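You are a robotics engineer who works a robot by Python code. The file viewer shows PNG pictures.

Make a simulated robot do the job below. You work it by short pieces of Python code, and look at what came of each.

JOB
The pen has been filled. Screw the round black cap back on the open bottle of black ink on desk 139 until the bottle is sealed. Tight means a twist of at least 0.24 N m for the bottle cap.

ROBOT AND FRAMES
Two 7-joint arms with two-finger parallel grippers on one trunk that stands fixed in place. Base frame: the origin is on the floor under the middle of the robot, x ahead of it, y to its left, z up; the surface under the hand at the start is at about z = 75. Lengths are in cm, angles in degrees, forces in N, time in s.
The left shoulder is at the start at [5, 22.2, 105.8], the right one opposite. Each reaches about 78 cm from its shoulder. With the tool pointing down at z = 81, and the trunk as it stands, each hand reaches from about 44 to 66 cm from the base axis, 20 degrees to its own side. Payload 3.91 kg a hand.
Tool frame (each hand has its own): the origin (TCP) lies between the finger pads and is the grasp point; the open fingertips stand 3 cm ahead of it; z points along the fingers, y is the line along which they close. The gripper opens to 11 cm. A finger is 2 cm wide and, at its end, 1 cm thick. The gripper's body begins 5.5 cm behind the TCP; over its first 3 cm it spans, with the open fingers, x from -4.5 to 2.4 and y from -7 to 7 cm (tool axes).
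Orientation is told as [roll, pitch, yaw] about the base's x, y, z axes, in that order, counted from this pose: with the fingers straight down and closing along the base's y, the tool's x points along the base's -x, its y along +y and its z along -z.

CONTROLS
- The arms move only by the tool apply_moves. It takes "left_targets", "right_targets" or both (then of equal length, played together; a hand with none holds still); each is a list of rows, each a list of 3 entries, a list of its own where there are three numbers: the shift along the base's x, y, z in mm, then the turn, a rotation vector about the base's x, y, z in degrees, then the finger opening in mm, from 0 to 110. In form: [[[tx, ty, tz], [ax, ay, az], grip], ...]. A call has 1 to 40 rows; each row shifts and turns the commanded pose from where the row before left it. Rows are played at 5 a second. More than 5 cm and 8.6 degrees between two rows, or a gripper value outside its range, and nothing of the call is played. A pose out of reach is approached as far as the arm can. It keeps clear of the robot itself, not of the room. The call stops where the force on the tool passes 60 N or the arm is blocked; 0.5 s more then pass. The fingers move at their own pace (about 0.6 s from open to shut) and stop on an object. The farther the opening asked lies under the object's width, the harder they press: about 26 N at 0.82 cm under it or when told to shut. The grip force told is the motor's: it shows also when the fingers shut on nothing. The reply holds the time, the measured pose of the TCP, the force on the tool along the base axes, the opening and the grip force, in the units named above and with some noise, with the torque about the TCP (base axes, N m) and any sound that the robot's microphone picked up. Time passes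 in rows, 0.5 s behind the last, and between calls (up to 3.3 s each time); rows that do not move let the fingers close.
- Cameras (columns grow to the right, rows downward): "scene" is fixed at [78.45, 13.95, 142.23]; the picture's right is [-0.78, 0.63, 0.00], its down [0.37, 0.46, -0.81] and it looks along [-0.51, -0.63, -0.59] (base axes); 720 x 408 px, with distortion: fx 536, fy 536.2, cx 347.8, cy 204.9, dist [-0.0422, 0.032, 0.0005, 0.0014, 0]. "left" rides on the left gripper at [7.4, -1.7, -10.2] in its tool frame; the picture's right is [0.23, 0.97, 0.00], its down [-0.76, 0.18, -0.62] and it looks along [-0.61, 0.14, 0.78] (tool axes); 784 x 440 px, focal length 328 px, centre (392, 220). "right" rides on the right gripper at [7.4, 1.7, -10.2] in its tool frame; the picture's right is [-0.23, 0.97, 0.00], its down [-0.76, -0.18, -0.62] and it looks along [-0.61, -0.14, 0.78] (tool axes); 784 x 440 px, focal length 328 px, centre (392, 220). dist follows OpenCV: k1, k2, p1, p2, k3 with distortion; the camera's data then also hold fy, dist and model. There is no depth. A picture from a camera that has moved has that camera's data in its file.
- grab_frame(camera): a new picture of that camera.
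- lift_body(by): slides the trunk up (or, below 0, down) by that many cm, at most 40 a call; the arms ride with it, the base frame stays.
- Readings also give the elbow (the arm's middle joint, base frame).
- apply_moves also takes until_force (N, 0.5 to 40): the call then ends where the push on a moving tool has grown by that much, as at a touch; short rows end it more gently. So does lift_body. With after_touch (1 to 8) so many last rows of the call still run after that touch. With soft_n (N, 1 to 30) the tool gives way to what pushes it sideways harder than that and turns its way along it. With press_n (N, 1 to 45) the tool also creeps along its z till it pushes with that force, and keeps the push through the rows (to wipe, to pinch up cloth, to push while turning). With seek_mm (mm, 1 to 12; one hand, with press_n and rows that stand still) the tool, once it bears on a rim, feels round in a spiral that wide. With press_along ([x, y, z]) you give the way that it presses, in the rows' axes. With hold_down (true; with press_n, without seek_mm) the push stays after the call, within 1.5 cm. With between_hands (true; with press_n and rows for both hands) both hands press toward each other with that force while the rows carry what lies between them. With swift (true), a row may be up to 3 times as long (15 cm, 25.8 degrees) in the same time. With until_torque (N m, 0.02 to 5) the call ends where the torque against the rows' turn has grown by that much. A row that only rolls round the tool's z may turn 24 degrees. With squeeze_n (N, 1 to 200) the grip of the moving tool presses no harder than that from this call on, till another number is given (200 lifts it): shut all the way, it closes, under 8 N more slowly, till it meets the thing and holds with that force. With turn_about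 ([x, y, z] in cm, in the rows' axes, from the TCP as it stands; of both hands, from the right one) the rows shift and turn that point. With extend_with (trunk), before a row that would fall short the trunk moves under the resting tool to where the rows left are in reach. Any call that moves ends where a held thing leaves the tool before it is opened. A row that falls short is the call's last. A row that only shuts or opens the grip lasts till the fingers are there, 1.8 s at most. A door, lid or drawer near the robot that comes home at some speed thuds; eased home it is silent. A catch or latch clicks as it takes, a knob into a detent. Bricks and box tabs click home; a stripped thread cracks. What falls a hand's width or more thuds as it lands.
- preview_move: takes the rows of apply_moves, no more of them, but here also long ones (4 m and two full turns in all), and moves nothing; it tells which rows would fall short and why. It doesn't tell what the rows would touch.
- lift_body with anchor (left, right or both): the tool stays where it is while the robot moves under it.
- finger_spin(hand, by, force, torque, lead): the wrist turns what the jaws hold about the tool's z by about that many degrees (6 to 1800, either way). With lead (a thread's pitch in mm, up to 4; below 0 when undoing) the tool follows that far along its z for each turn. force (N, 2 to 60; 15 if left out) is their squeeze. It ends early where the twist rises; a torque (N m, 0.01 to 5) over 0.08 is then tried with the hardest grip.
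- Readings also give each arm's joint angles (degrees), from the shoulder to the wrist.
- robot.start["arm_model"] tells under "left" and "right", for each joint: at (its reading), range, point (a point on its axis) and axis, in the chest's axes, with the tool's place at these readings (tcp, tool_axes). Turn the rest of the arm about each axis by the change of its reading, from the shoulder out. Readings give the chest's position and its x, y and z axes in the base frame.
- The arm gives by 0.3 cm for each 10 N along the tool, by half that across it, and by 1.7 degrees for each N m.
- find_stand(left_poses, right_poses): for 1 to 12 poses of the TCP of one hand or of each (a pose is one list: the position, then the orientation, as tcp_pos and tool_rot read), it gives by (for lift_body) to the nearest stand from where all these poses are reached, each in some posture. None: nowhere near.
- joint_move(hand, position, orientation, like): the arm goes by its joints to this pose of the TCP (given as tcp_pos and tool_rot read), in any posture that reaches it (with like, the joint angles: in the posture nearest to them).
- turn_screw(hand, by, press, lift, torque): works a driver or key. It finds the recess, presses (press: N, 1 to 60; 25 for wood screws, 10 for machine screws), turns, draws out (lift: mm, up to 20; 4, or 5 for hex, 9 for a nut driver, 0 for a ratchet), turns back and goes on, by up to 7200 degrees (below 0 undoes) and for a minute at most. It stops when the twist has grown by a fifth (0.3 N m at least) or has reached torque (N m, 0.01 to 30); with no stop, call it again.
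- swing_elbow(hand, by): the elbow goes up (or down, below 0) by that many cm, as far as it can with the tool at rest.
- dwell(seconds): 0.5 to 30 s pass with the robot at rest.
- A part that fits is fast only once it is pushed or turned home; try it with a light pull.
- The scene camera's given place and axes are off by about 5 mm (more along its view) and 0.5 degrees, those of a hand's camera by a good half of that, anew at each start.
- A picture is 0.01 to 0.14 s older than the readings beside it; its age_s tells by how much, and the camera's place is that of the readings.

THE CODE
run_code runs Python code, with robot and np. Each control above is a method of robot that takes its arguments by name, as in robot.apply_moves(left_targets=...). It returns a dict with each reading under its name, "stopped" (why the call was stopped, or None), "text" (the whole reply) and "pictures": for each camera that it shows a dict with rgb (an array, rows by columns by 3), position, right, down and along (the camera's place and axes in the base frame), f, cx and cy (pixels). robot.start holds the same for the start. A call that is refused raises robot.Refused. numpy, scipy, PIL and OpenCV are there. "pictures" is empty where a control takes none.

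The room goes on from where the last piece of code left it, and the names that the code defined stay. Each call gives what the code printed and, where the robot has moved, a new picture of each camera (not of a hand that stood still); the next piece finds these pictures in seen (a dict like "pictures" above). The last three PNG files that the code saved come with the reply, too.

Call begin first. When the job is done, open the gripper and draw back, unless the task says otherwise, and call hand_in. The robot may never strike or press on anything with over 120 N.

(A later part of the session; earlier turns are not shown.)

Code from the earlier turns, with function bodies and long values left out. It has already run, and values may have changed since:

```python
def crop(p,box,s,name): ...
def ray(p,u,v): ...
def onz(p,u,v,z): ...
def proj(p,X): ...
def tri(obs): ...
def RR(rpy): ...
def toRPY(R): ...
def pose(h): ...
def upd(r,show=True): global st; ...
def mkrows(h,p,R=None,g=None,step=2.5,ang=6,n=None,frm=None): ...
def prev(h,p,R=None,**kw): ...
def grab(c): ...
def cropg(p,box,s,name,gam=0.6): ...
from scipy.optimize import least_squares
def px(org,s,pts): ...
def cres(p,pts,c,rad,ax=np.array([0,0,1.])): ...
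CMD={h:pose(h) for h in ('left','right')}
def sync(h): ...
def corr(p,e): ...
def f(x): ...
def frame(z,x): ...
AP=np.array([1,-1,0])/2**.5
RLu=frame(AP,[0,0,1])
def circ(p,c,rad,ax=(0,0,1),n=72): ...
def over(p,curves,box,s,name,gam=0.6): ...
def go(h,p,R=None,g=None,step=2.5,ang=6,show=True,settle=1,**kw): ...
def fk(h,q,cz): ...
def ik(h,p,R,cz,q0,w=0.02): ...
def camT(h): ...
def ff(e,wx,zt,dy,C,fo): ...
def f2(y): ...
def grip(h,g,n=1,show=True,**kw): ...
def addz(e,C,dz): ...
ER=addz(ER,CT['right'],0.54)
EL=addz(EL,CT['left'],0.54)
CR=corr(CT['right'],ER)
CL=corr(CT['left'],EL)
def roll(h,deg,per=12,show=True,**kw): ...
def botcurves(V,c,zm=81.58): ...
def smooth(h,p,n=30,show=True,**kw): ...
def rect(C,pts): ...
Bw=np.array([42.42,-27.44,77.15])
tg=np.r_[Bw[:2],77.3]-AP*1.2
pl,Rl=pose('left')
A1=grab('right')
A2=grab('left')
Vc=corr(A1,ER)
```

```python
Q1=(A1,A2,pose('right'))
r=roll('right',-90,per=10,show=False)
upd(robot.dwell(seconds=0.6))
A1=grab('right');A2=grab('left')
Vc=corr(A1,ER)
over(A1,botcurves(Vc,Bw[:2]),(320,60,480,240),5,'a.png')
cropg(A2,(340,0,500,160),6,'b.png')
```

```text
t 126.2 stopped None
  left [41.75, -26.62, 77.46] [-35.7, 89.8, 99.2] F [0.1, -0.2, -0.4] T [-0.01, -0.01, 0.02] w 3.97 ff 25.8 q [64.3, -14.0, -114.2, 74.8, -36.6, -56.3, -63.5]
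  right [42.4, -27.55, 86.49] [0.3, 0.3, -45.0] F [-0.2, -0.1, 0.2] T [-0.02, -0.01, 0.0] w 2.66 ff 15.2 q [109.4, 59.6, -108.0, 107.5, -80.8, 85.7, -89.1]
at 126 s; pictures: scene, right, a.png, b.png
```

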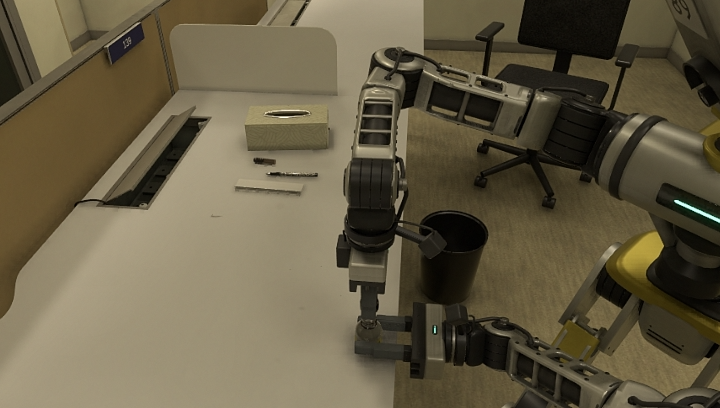

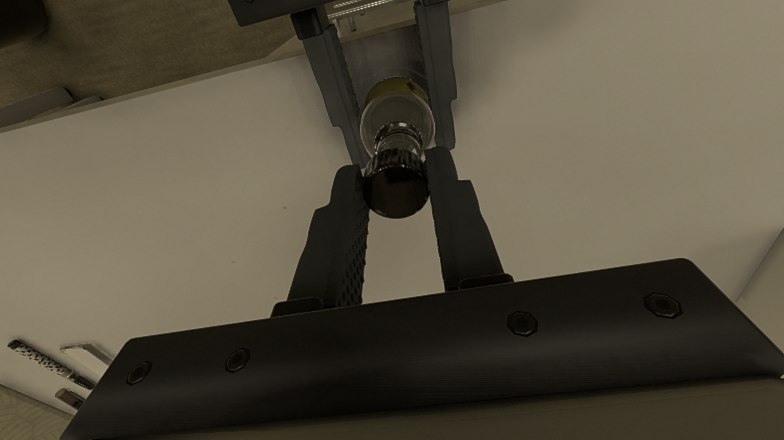

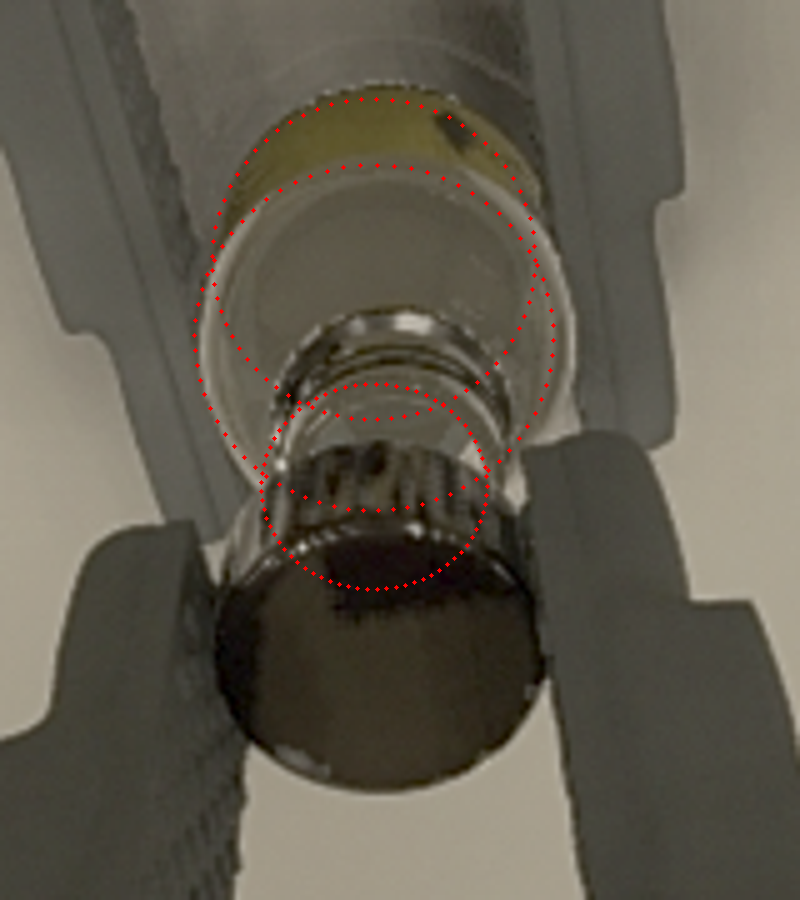

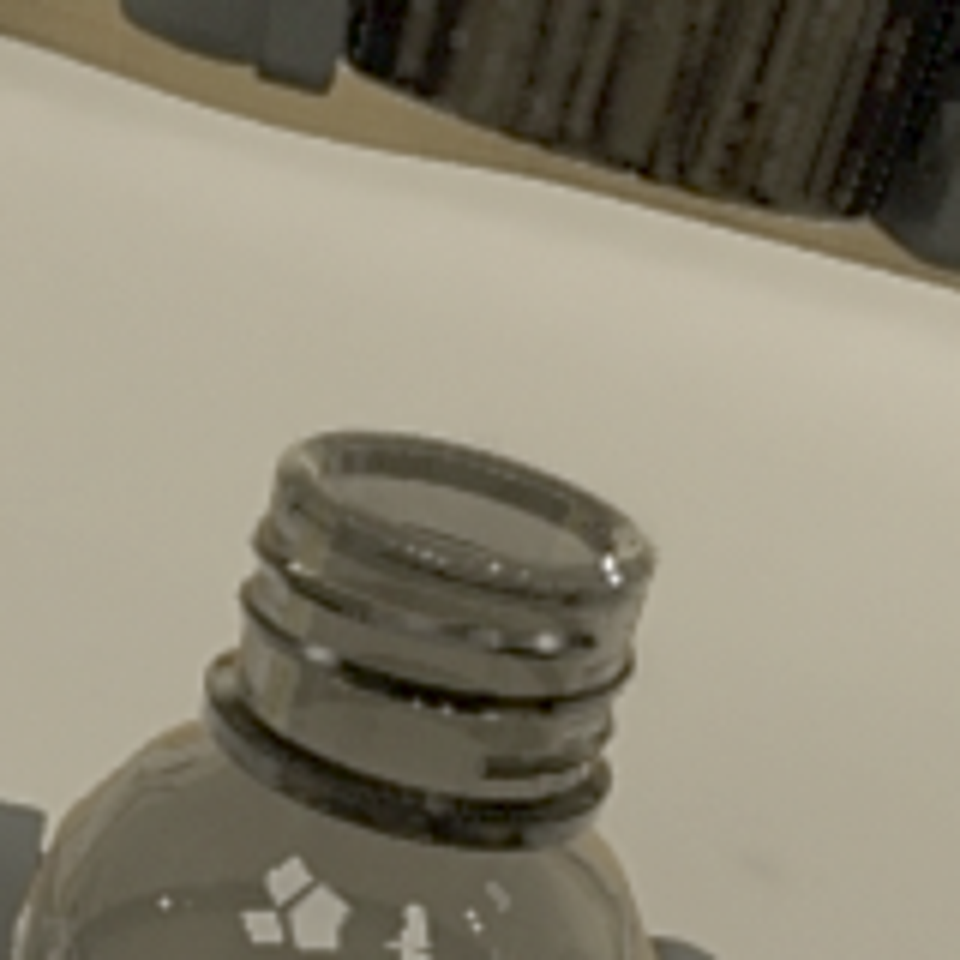

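```python
m14=px((340,190),9,[(200,600),(820,600),(510,836),(500,378),(290,765),(730,765)])
b14=px((340,190),9,[(185,370),(828,365),(505,122),(260,220),(750,205)])
s7=least_squares(lambda z:cres(CR,m14,z[:3],z[3])+cres(CR,b14,z[:3]+[0,0,z[4]],z[5])+[(z[2]+2.45)*10],[0,0,-2.45,1.1,1.4,1.27]);print('held',s7.x,s7.fun)
rm,hb,rb=s7.x[3:6]
bq=px((320,60),5,[(392,308),(272,425),(513,425),(305,345),(478,342)])
lbq=px((320,60),5,[(385,87),(290,120),(490,122)])
pr,Rr=pose('right');zm=pr[2]-81.58
for dz in (-0.15,0,0.15):
    s8=least_squares(lambda z:cres(CR,bq,np.r_[z,zm+hb+dz],rb),[0,0]);print('now',dz,s8.x,s8.fun)
bq1=px((320,60),5,[(385,281),(262,400),(506,400),(298,318),(470,315)])
s8=least_squares(lambda z:cres(CR,bq1,np.r_[z,Q1[2][0][2]-81.58+hb],rb),[0,0]);print('before',s8.x,Q1[2][0]+Q1[2][1]@np.r_[s8.x,4.6])
ml=px((340,0),6,[(275,480),(300,440),(360,430),(480,452),(600,505),(655,560),(630,595),(560,605),(420,567),(320,520)])
X=np.array([1.,0,0])
s9=least_squares(lambda z:cres(CL,ml,z,rm,X),[4.2,0,1.2]);print('mouth in left',s9.x,s9.fun)
pl,Rl=pose('left');print('rim in left by readings',Rl.T@(pr+Rr@[0,0,2.98]-pl))
over(A2,[circ(CL,s9.x,rm,X),circ(CL,s9.x+[1.9,0,0],1.38,X)],(340,0,500,160),6,'b.png')
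```

```text
held [ 0.25  0.11 -2.45  1.06  1.24  1.2 ] [-0.48 -0.23  0.7   0.42 -0.21 -0.2   0.43 -0.32  0.19 -0.46  0.16 -0.  ]
now -0.15 [0.11 0.16] [-0.    0.77  0.77  0.03  0.03]
now 0 [0.05 0.15] [-0.03  0.99  1.    0.08  0.08]
now 0.15 [-0.    0.13] [-0.06  1.21  1.22  0.13  0.12]
before [0.45 0.15] [ 42.68 -27.11  81.56]
mouth in left [ 4.46 -0.19 -0.15] [-1.96 -1.98  1.97  3.1  -0.73 -3.28 -1.14  3.71  1.07 -0.79]
rim in left by readings [6.05 0.17 1.08]
at 126 s; pictures: b.png
```

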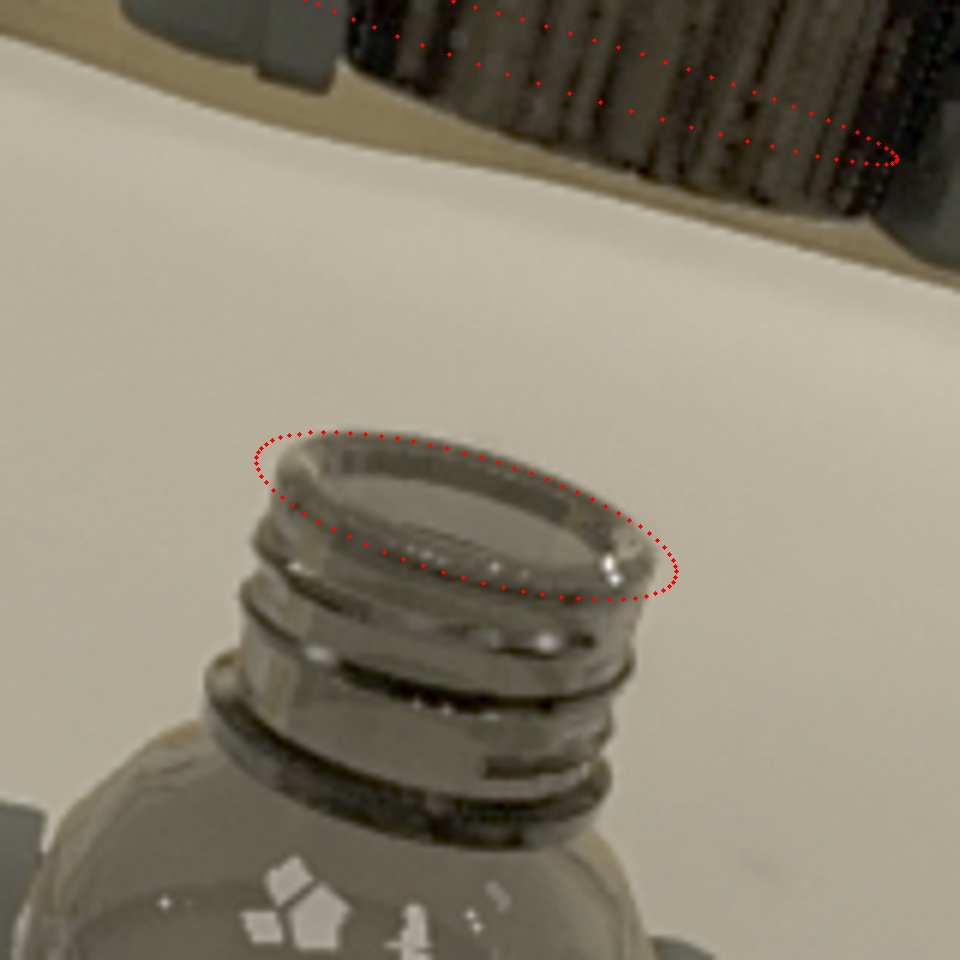

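```python
sync('right');pr,Rr=pose('right')
p=pr+Rr@[0.07,0.10,4.9]+[0,0,0];p[2]=84.85;print(p)
r=go('right',p,RR([0,0,-45]),step=0.3,until_force=3,settle=0)
upd(robot.dwell(seconds=0.5),False)
def look():
    global A1,A2
    A1=grab('right');A2=grab('left')
    pr,Rr=pose('right');zm=pr[2]-81.5
    over(A1,[circ(CR,[0,0,zm+hb],rb),circ(CR,[0,0,zm+3.45],2.05)],(335,85,455,225),7,'a.png')
    cropg(A2,(340,0,500,160),6,'b.png')
look()
```

```text
[ 42.42 -27.39  84.85]
t 127.7 stopped None
  left [41.75, -26.61, 77.46] [-36.6, 89.8, 98.5] F [-0.2, -0.6, 0.1] T [0.0, 0.01, 0.0] w 3.97 ff 25.4 q [64.3, -14.0, -114.2, 74.8, -36.6, -56.3, -63.5]
  right [42.31, -27.44, 84.65] [-0.1, 0.2, -44.9] F [0.1, 0.8, 0.2] T [-0.02, -0.01, -0.01] w 2.66 ff 15.2 q [107.5, 59.2, -108.8, 107.7, -82.5, 84.0, -88.4]
   ["right joints allow a turn about the tool's z of: [260.0, -80.0]"]
at 128 s; pictures: scene, right, a.png, b.png
```

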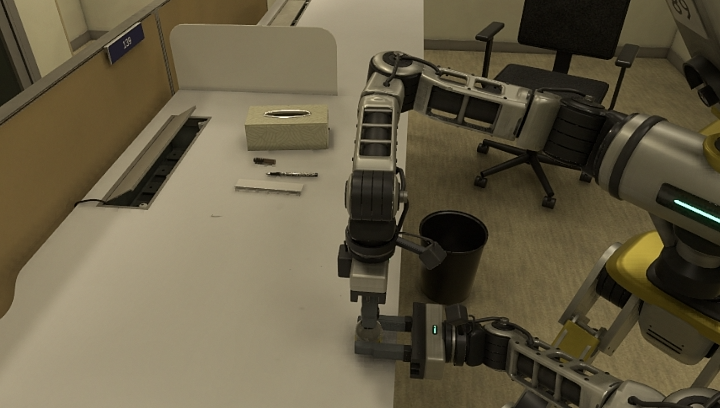

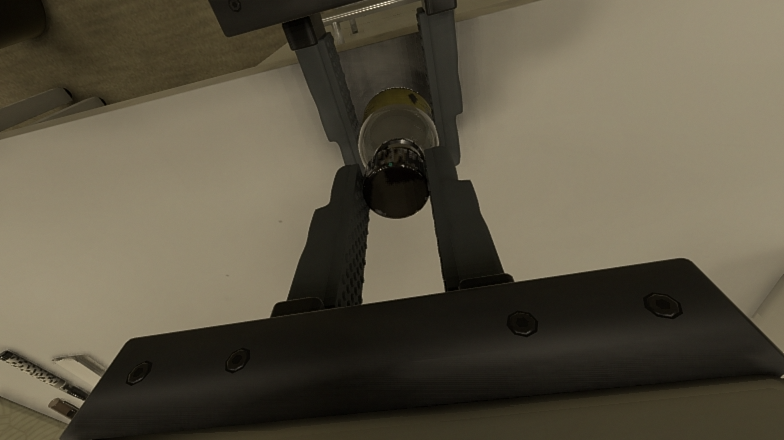

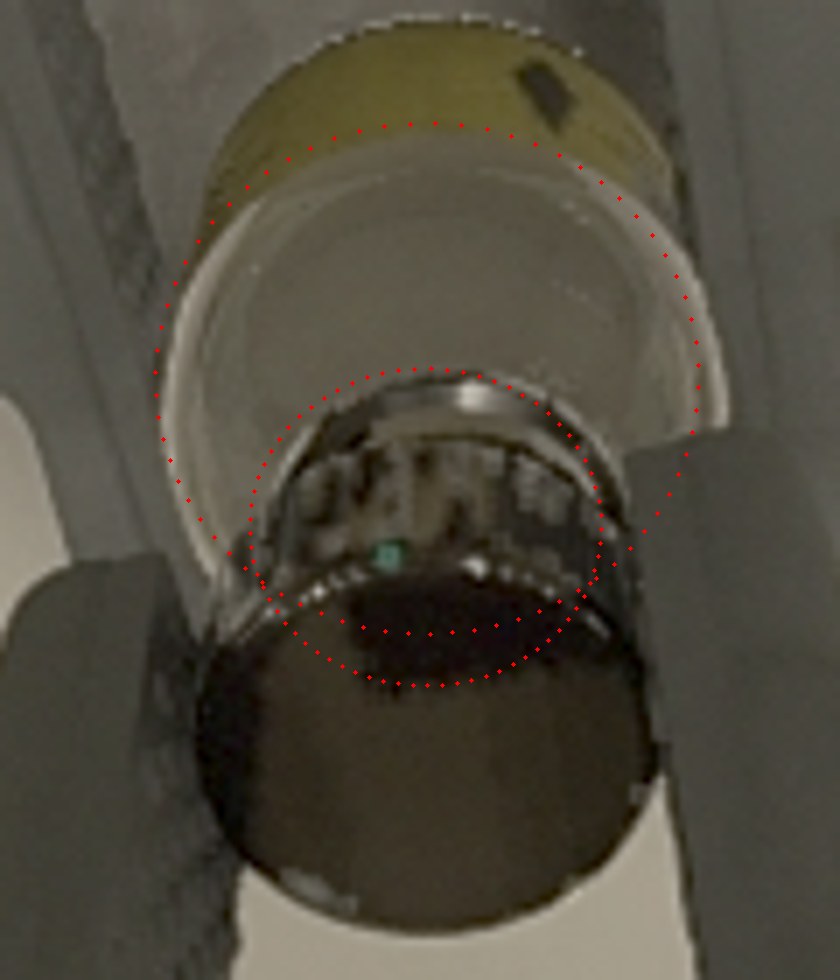

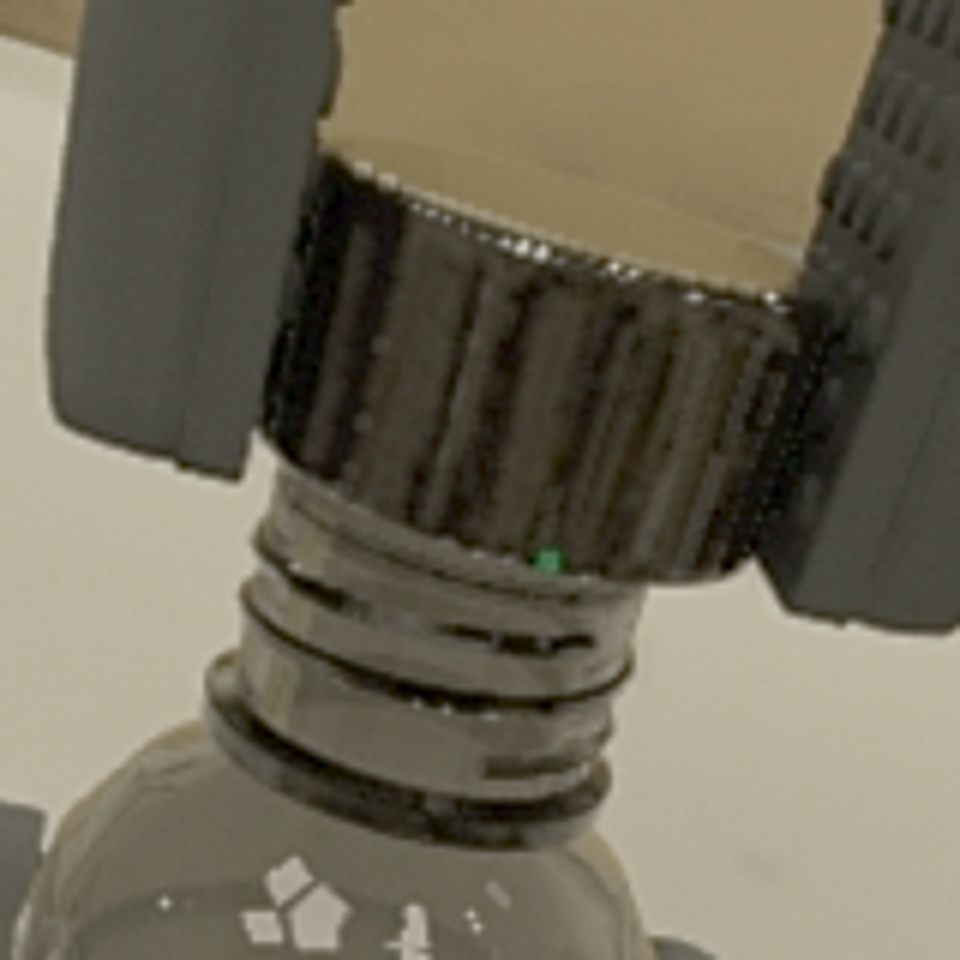

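```python
pr,Rr=CMD['right']
r=go('right',pr+Rr@[0,0.18,0],settle=2)
look()
```

```text
t 128.9 stopped None
  left [41.75, -26.61, 77.46] [-37.8, 89.8, 97.2] F [0.6, 0.6, -0.8] T [-0.01, 0.0, -0.03] w 3.97 ff 25.1 q [64.3, -14.0, -114.2, 74.8, -36.6, -56.3, -63.5]
  right [42.57, -27.15, 84.76] [-0.1, 0.2, -44.9] F [-0.1, -0.3, -0.2] T [-0.02, -0.03, 0.01] w 2.66 ff 15.6 q [107.4, 58.7, -108.7, 107.4, -82.3, 84.0, -88.3]
   ["right joints allow a turn about the tool's z of: [260.0, -80.0]"]
at 129 s; pictures: scene, a.png, b.png
```

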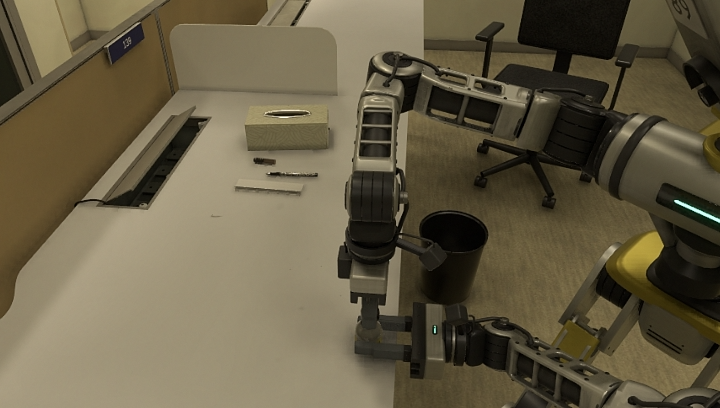

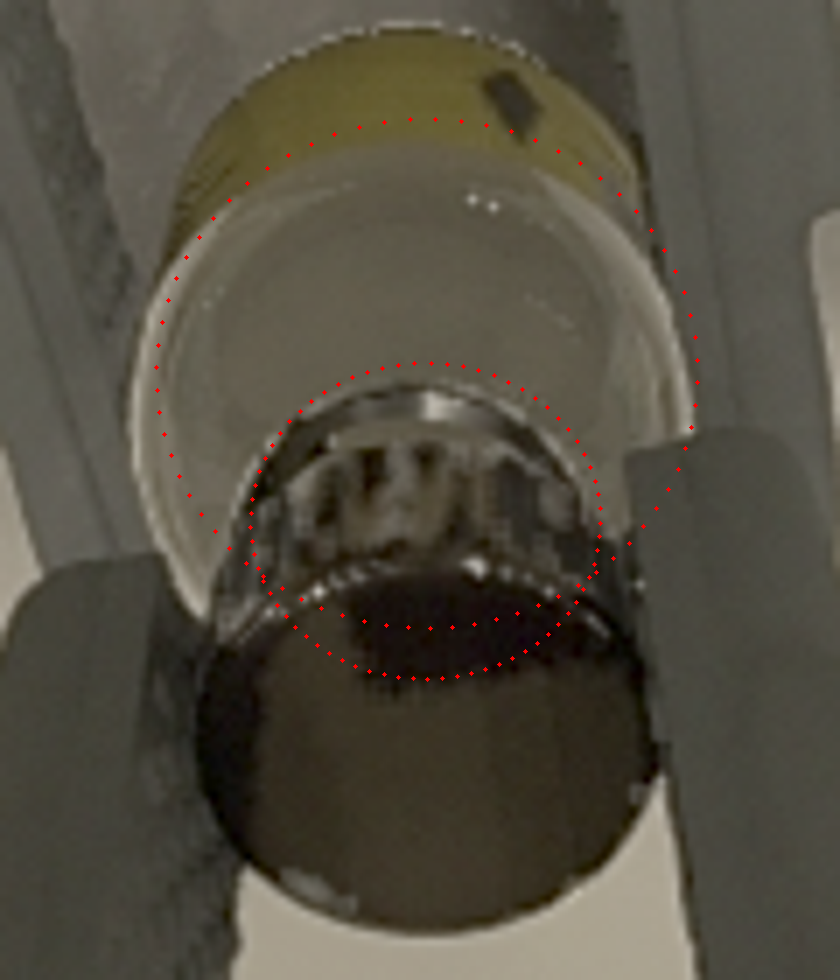

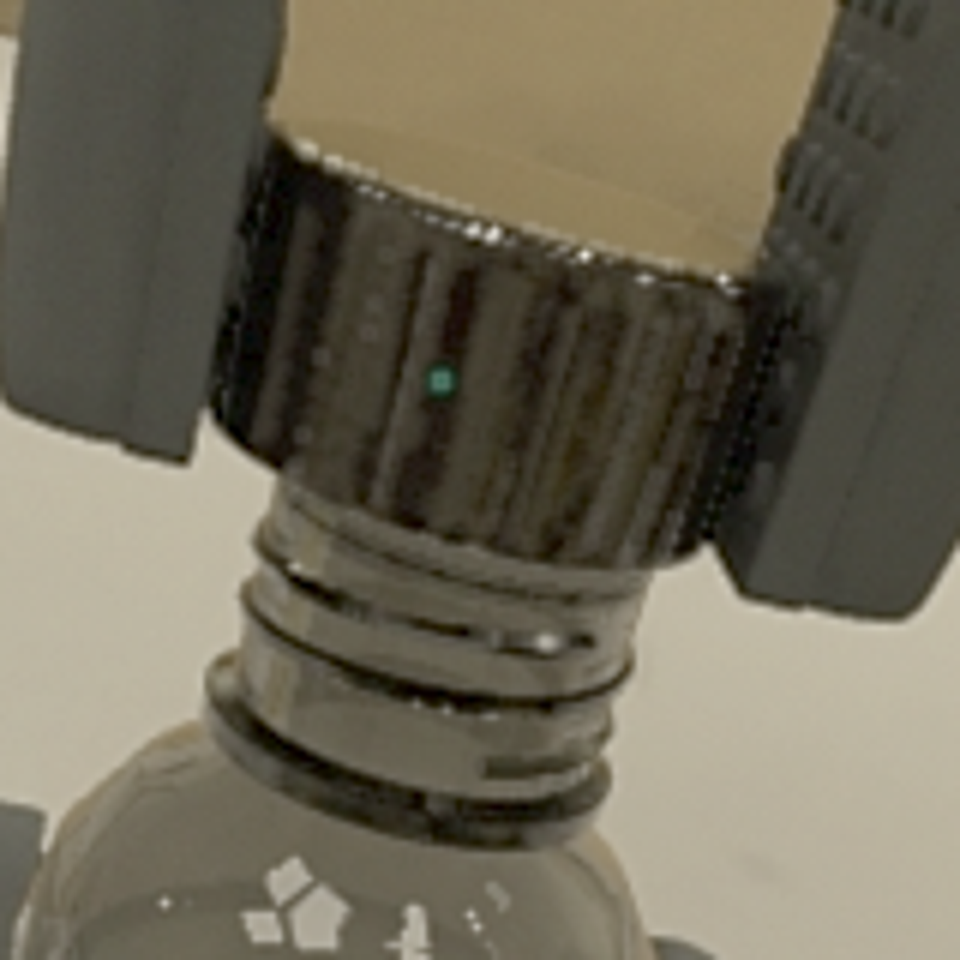

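```python
pr,Rr=CMD['right']
r=go('right',pr+Rr@[0,-0.06,0],settle=0,show=False)
r=roll('right',-70,per=10,show=False)
upd(robot.dwell(seconds=0.6))
look()
cropg(A2,(340,0,520,160),6,'b.png')
```

```text
t 131.6 stopped None
  left [41.77, -26.61, 77.46] [-40.8, 89.8, 94.5] F [0.6, 0.4, 0.0] T [0.02, -0.02, -0.01] w 3.97 ff 25.7 q [64.4, -13.9, -114.2, 74.9, -36.5, -56.3, -63.5]
  right [42.39, -27.22, 84.64] [0.0, -0.1, 25.2] F [0.1, -0.9, 0.9] T [0.0, 0.01, -0.03] w 2.66 ff 15.4 q [106.5, 59.1, -107.4, 107.7, -83.0, 84.4, -158.2]
at 132 s; pictures: scene, right, a.png, b.png
```

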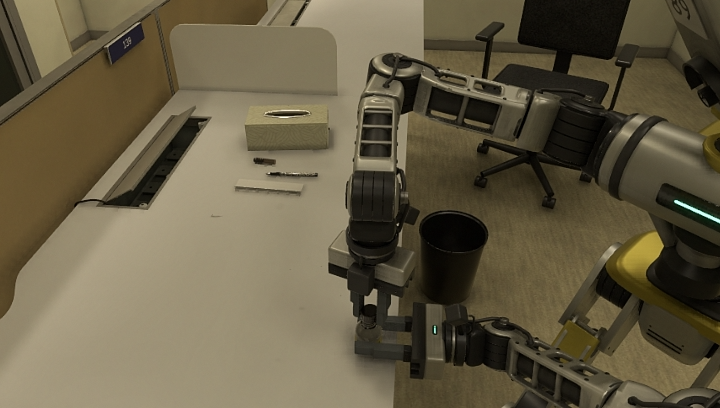

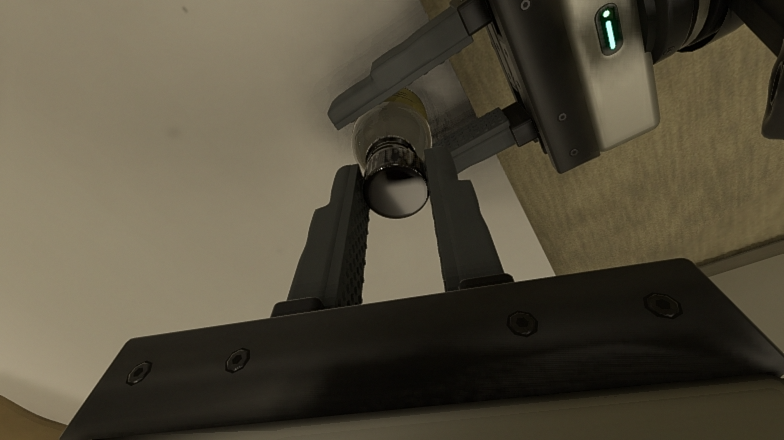

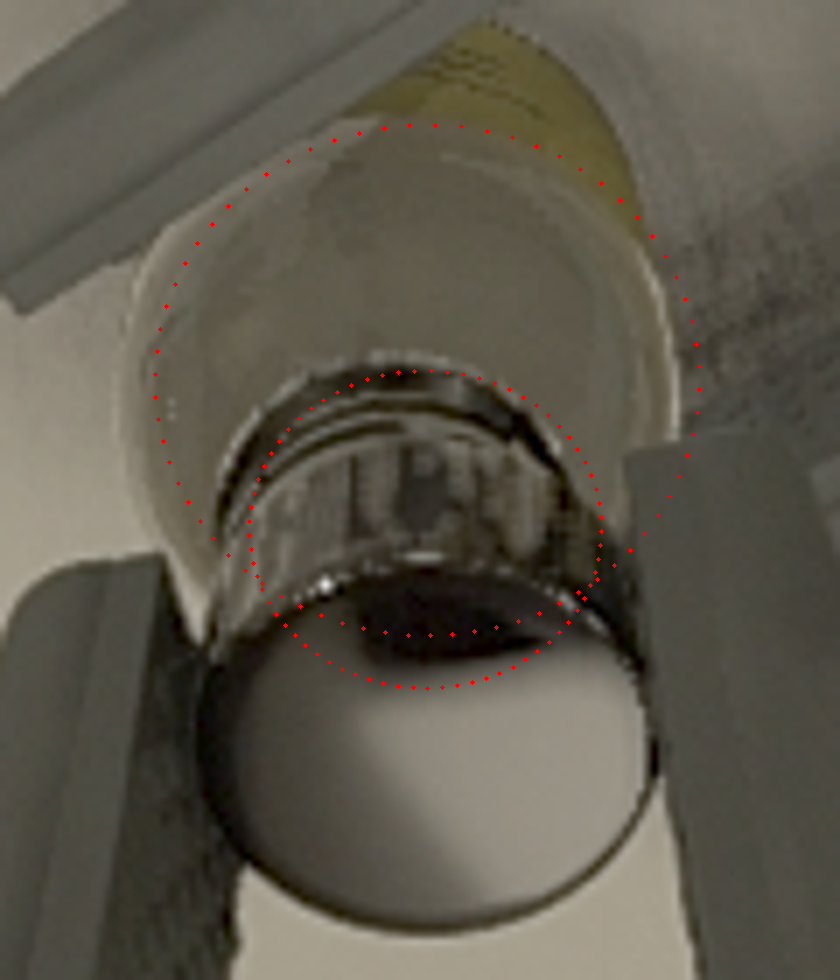

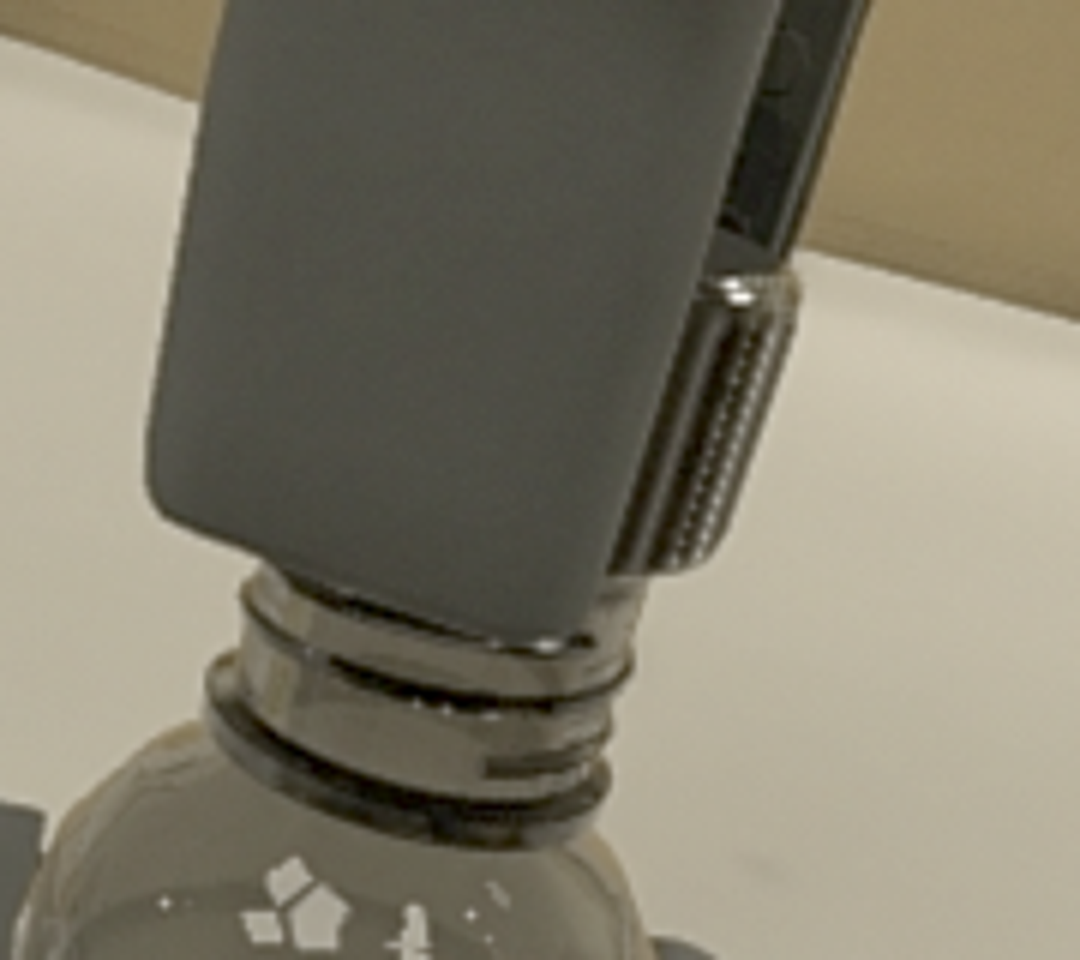

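```python
pr,Rr=CMD['right']
r=go('right',pr+AP*0.2,settle=2)
look()
cropg(A2,(340,0,520,160),6,'b.png')
```

```text
t 132.2 stopped None
  left [41.77, -26.61, 77.46] [-39.7, 89.8, 95.4] F [0.8, 0.1, -0.4] T [0.03, -0.03, -0.02] w 3.97 ff 24.6 q [64.4, -13.9, -114.2, 74.9, -36.5, -56.3, -63.5]
  right [42.63, -27.31, 84.73] [0.0, -0.1, 25.2] F [-1.0, -0.1, 0.5] T [0.02, -0.04, 0.0] w 2.66 ff 15.4 q [106.4, 59.1, -107.4, 107.3, -83.0, 84.4, -158.6]
   ["right joints allow a turn about the tool's z of: [330.0, -10.0]"]
at 132 s; pictures: scene, a.png, b.png
```

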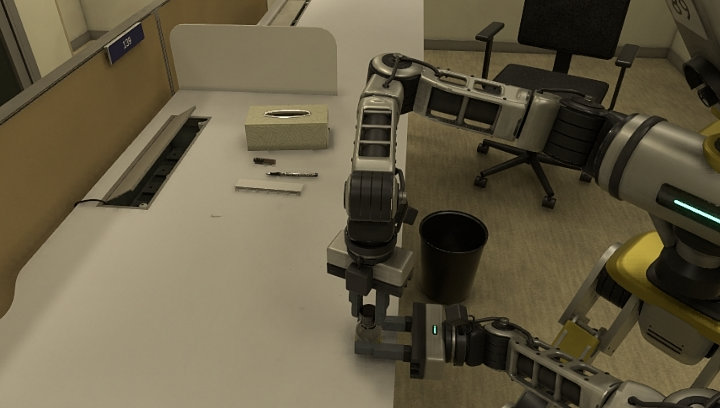

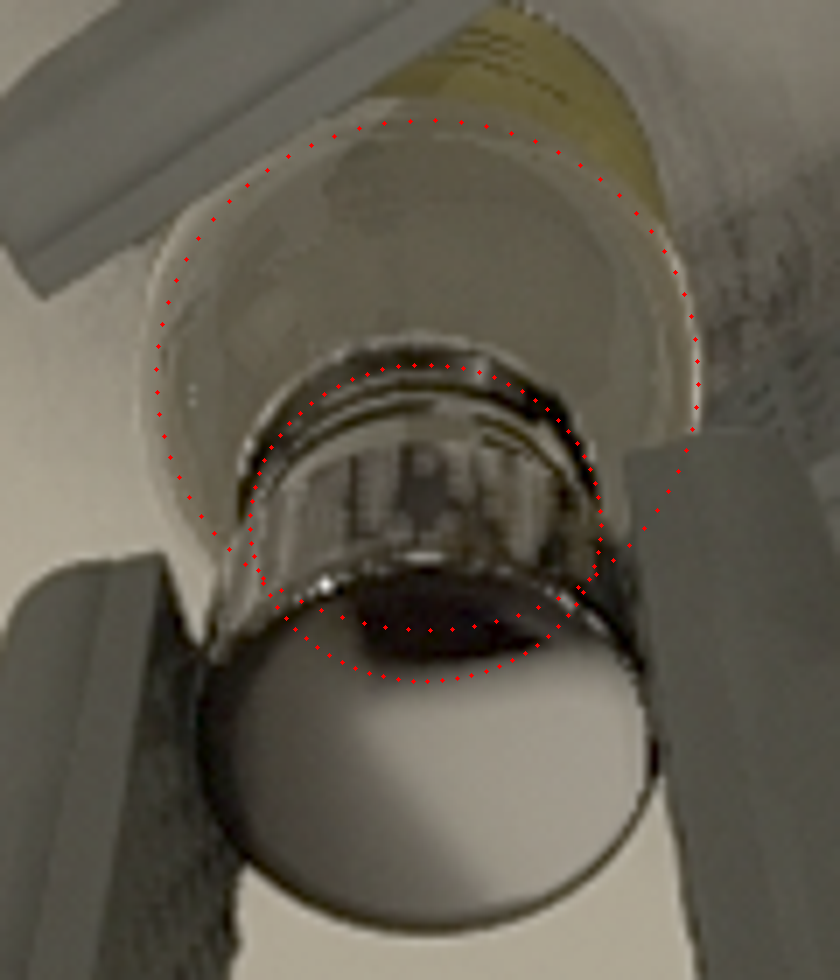

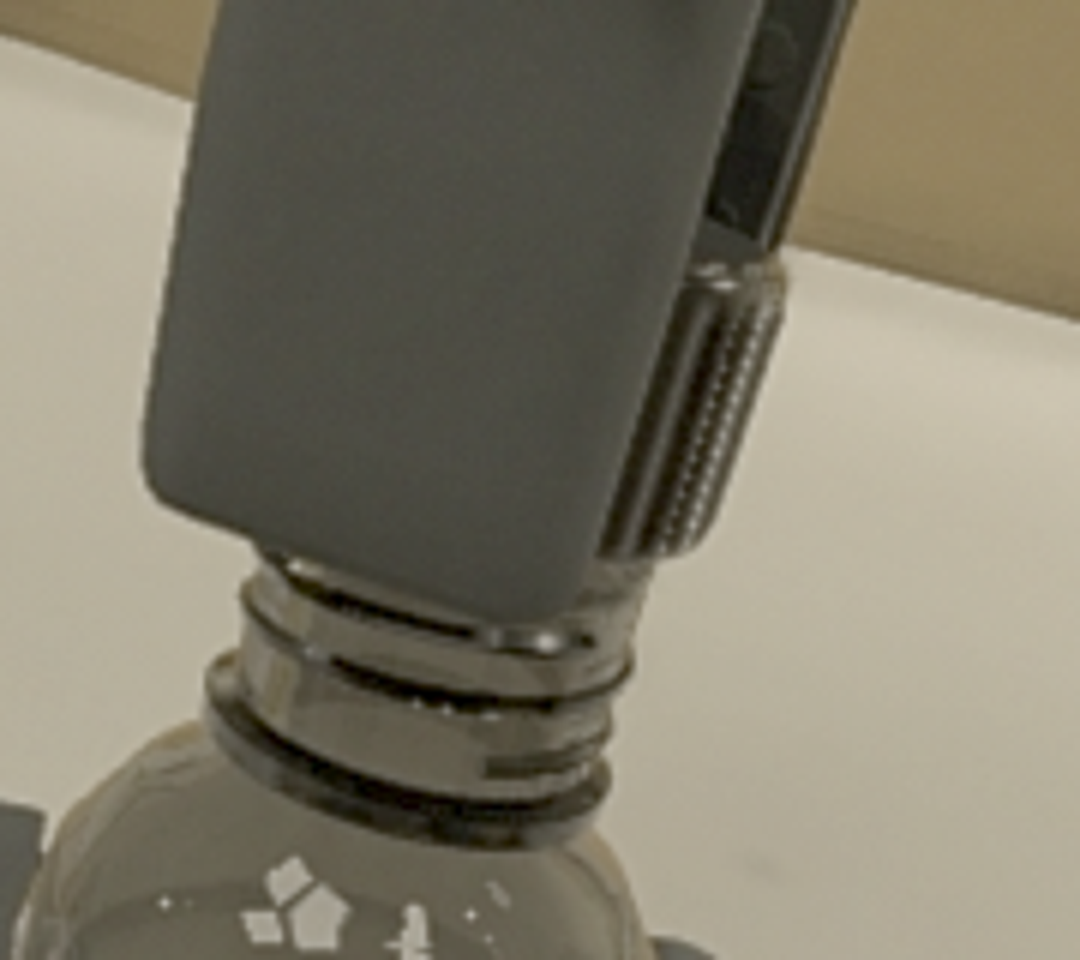

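```python
grip('right',0,n=2,squeeze_n=200,show=False)
pr,Rr=CMD['right']
r=go('right',pr+[0,0,-1.6]+AP*0.03,step=0.06,until_force=3.5,settle=0)
upd(robot.dwell(seconds=0.6))
look()
cropg(A2,(340,0,520,160),6,'b.png')
```

```text
t 137.2 stopped stopped in row 20 (right hand): the force on the tool changed by as much as was asked; the commanded pose now lies on the row's line, as far along as the tool got
  left [41.79, -26.6, 77.46] [-6.1, 89.7, 129.0] F [0.8, -0.8, 0.5] T [0.0, 0.08, 0.01] w 3.97 ff 25.1 q [64.4, -13.9, -114.1, 74.9, -36.3, -56.2, -63.6]
  right [42.55, -27.28, 83.78] [-0.2, -0.1, 25.3] F [0.1, 0.4, 0.5] T [-0.04, -0.09, -0.01] w 2.66 ff 25.1 q [105.4, 59.3, -107.6, 107.6, -84.1, 83.4, -158.4]
   ["right joints allow a turn about the tool's z of: [330.0, -10.0]", "stopped in row 20 (right hand): the force on the tool changed by as much as was asked; the commanded pose now lies on the row's line, as far along as the tool got"]
!! ended early stopped in row 20 (right hand): the force on the tool changed by as much as was asked; the commanded pose now lies on the row's line, as far along as the tool got
t 137.8 stopped None
  left [41.79, -26.6, 77.46] [-5.8, 89.7, 129.3] F [1.5, 0.7, 0.1] T [0.03, 0.09, -0.02] w 3.97 ff 25.1 q [64.4, -13.9, -114.1, 74.9, -36.3, -56.2, -63.6]
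  right [42.55, -27.28, 83.78] [-0.2, -0.1, 25.3] F [-0.3, 0.4, -0.2] T [-0.06, -0.12, -0.01] w 2.66 ff 25.7 q [105.4, 59.3, -107.6, 107.6, -84.1, 83.4, -158.4]
at 138 s; pictures: scene, right, left, a.png, b.png
```

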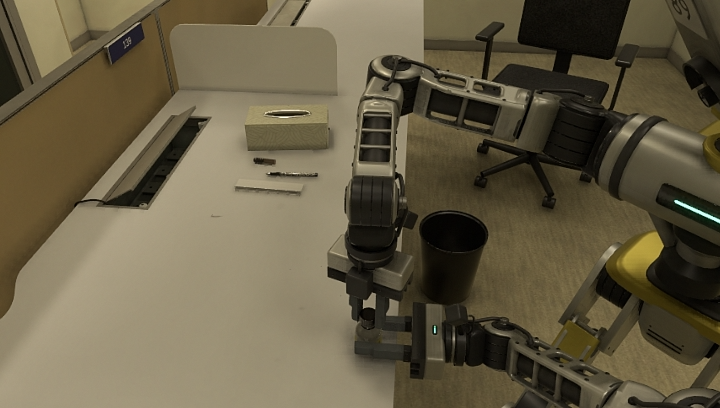

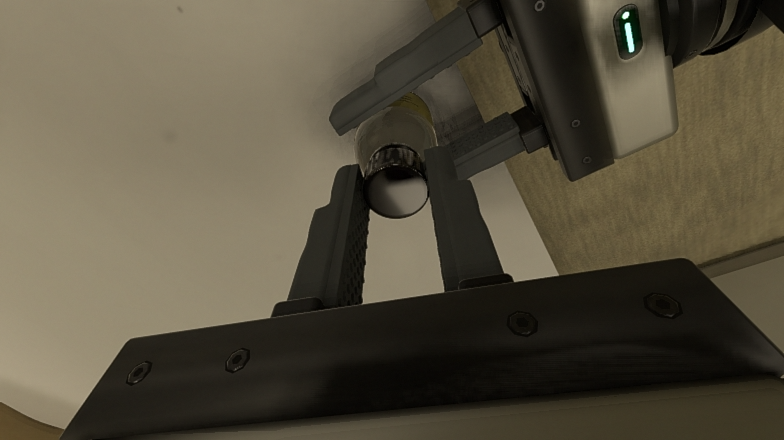

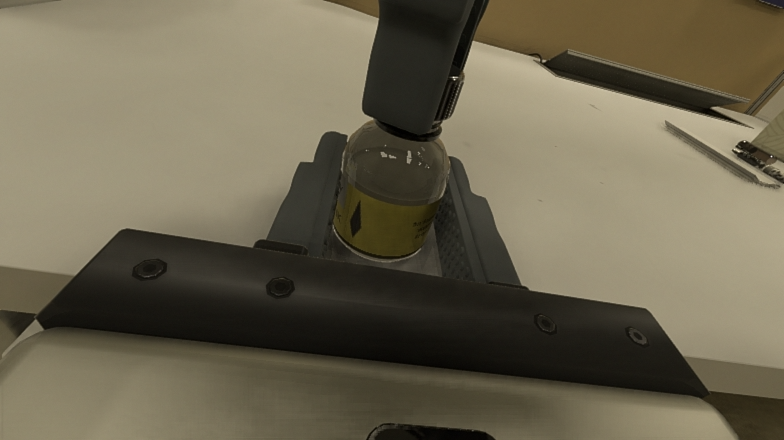

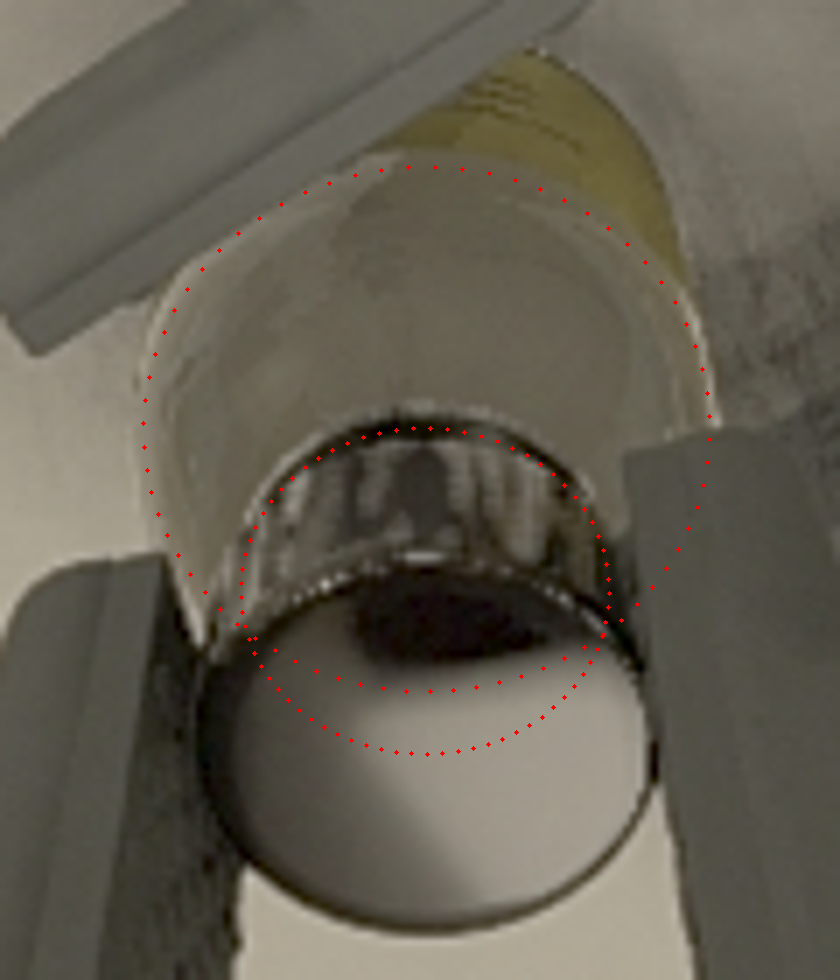

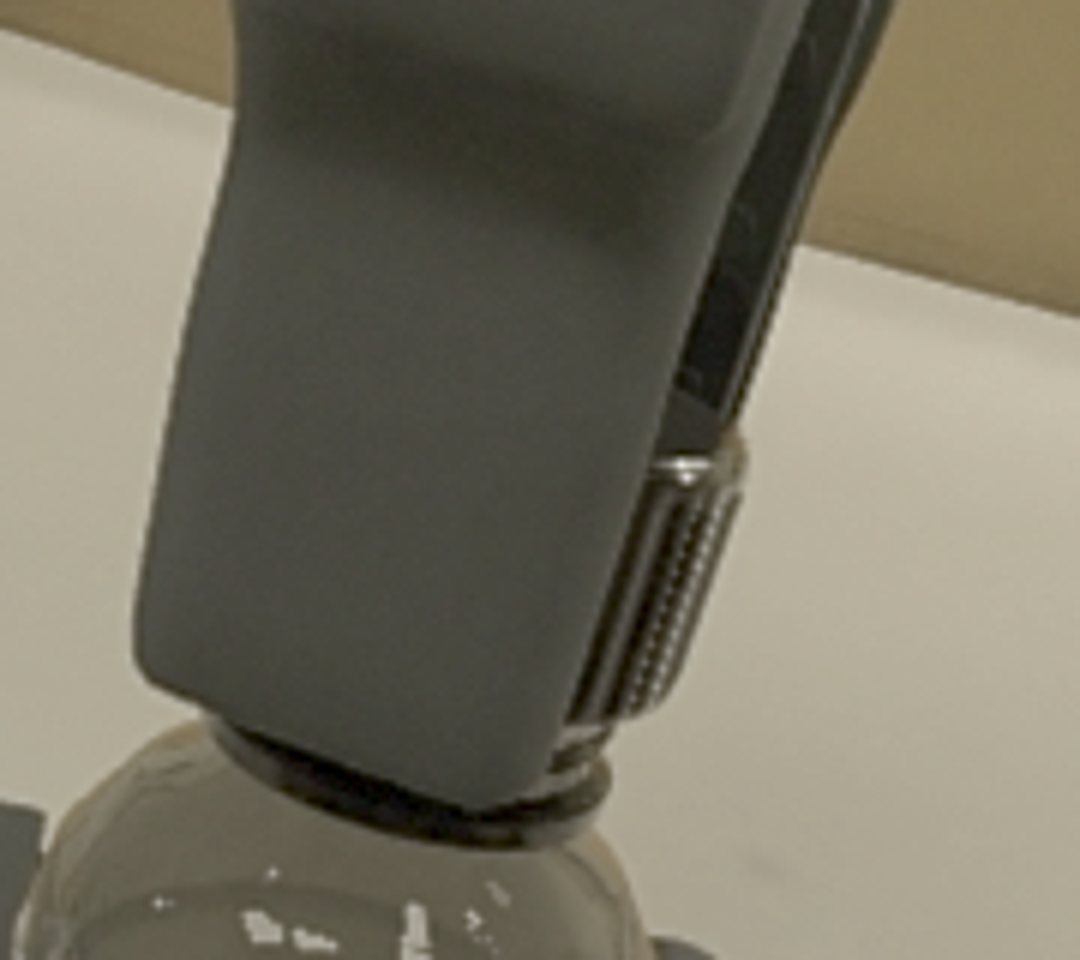

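```python
def screw(deg,per=6,press=4,tq=0.15):
    n=int(np.ceil(deg/per))
    rows=[[[0,0,0],[0,0,-deg/n],0.]]*n
    kw=dict(until_torque=tq)
    if press: kw['press_n']=press
    r=upd(robot.apply_moves(right_targets=rows,**kw));sync('right');return r
r=screw(70)
A2=grab('left');cropg(A2,(320,30,500,270),4,'b.png')
```

```text
t 140.6 stopped None
  left [41.79, -26.59, 77.46] [-25.1, 89.8, 109.7] F [1.4, 0.5, 0.0] T [0.0, 0.03, -0.06] w 3.97 ff 25.2 q [64.4, -13.9, -114.1, 74.8, -36.5, -56.1, -63.5]
  right [42.53, -27.15, 83.76] [-0.4, -0.3, -44.4] F [-1.5, 0.3, 3.5] T [-0.08, -0.02, 0.02] w 2.66 ff 25.3 q [104.1, 59.0, -106.2, 107.3, -84.6, 84.4, -88.5]
   ["right joints allow a turn about the tool's z of: [260.0, -80.0]"]
at 141 s; pictures: scene, right, left, b.png
```

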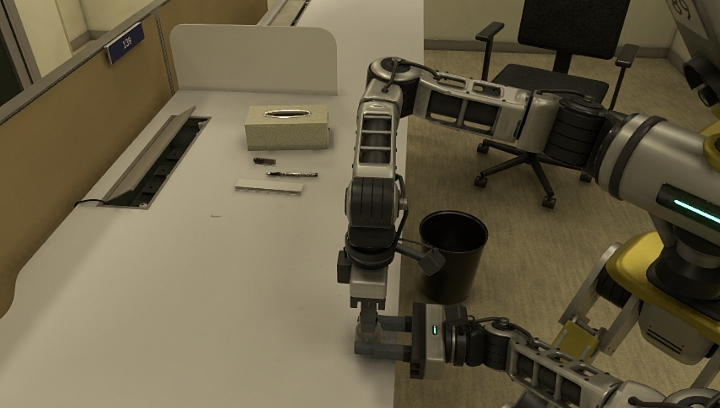

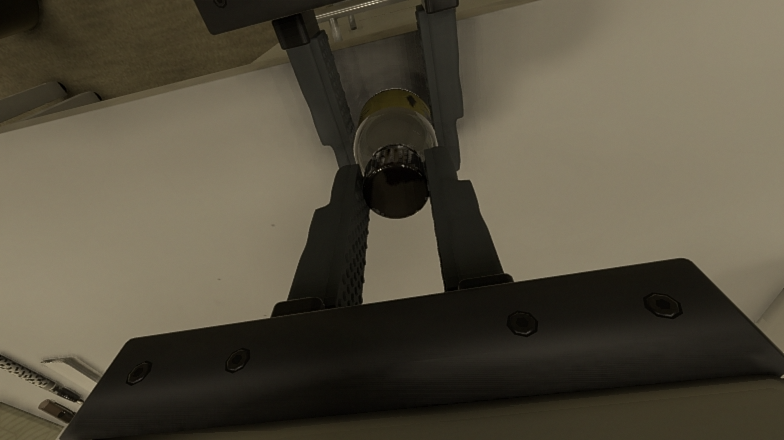

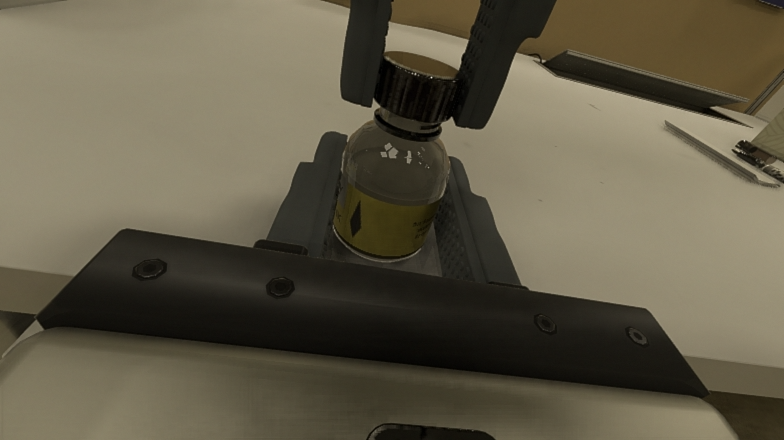

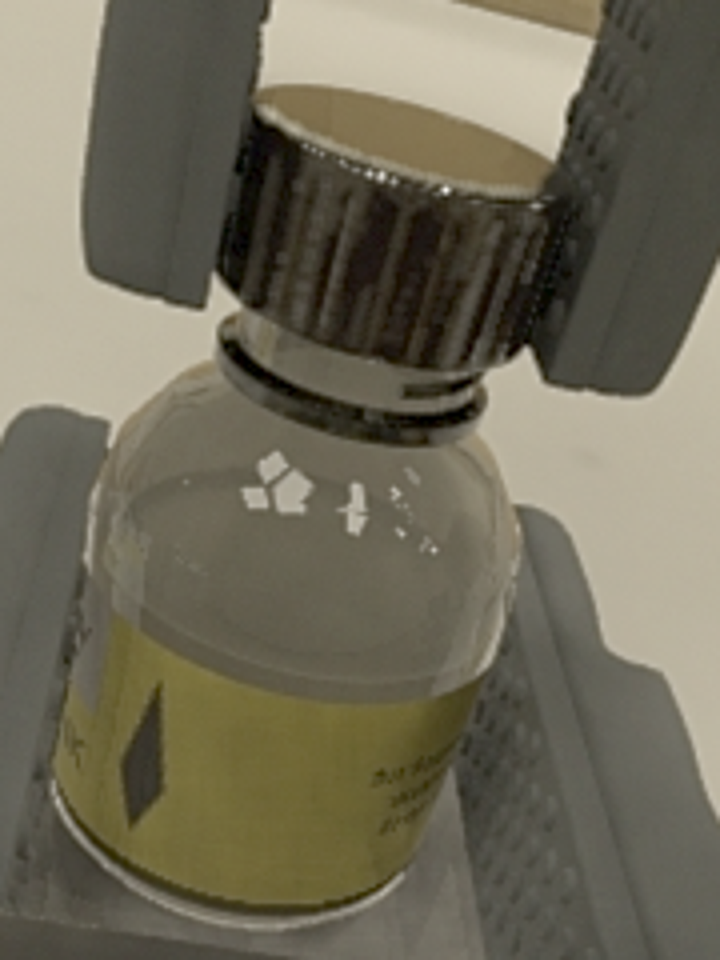

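```python
r=screw(90)
if not r['stopped']: r=screw(90)
A2=grab('left');cropg(A2,(320,30,500,270),4,'b.png')
```

```text
t 144.0 stopped None
  left [41.79, -26.58, 77.45] [-51.0, 89.9, 84.0] F [1.4, -0.1, 1.1] T [0.0, 0.0, -0.02] w 3.97 ff 25.0 q [64.4, -13.9, -114.2, 74.8, -36.6, -56.2, -63.5]
  right [42.58, -27.26, 83.73] [-0.3, -0.3, -134.8] F [-1.4, -0.7, 4.2] T [0.01, 0.11, 0.0] w 2.66 ff 25.9 q [102.3, 59.3, -104.1, 106.9, -84.8, 85.2, 1.3]
   ["right joints allow a turn about the tool's z of: [170.0, -170.0]"]
t 147.4 stopped None
  left [41.8, -26.57, 77.46] [-28.1, 89.9, 106.9] F [-0.1, 1.3, 1.0] T [0.0, 0.0, 0.0] w 3.97 ff 24.9 q [64.3, -13.9, -114.1, 74.8, -36.6, -56.2, -63.4]
  right [42.58, -27.31, 83.64] [-0.3, -0.3, 135.2] F [-1.2, -1.5, 3.3] T [-0.01, 0.03, 0.08] w 2.66 ff 25.2 q [100.5, 59.9, -102.0, 107.2, -85.5, 85.5, 91.4]
   ["right joints allow a turn about the tool's z of: [80.0, -260.0]"]
at 147 s; pictures: scene, right, left, b.png
```

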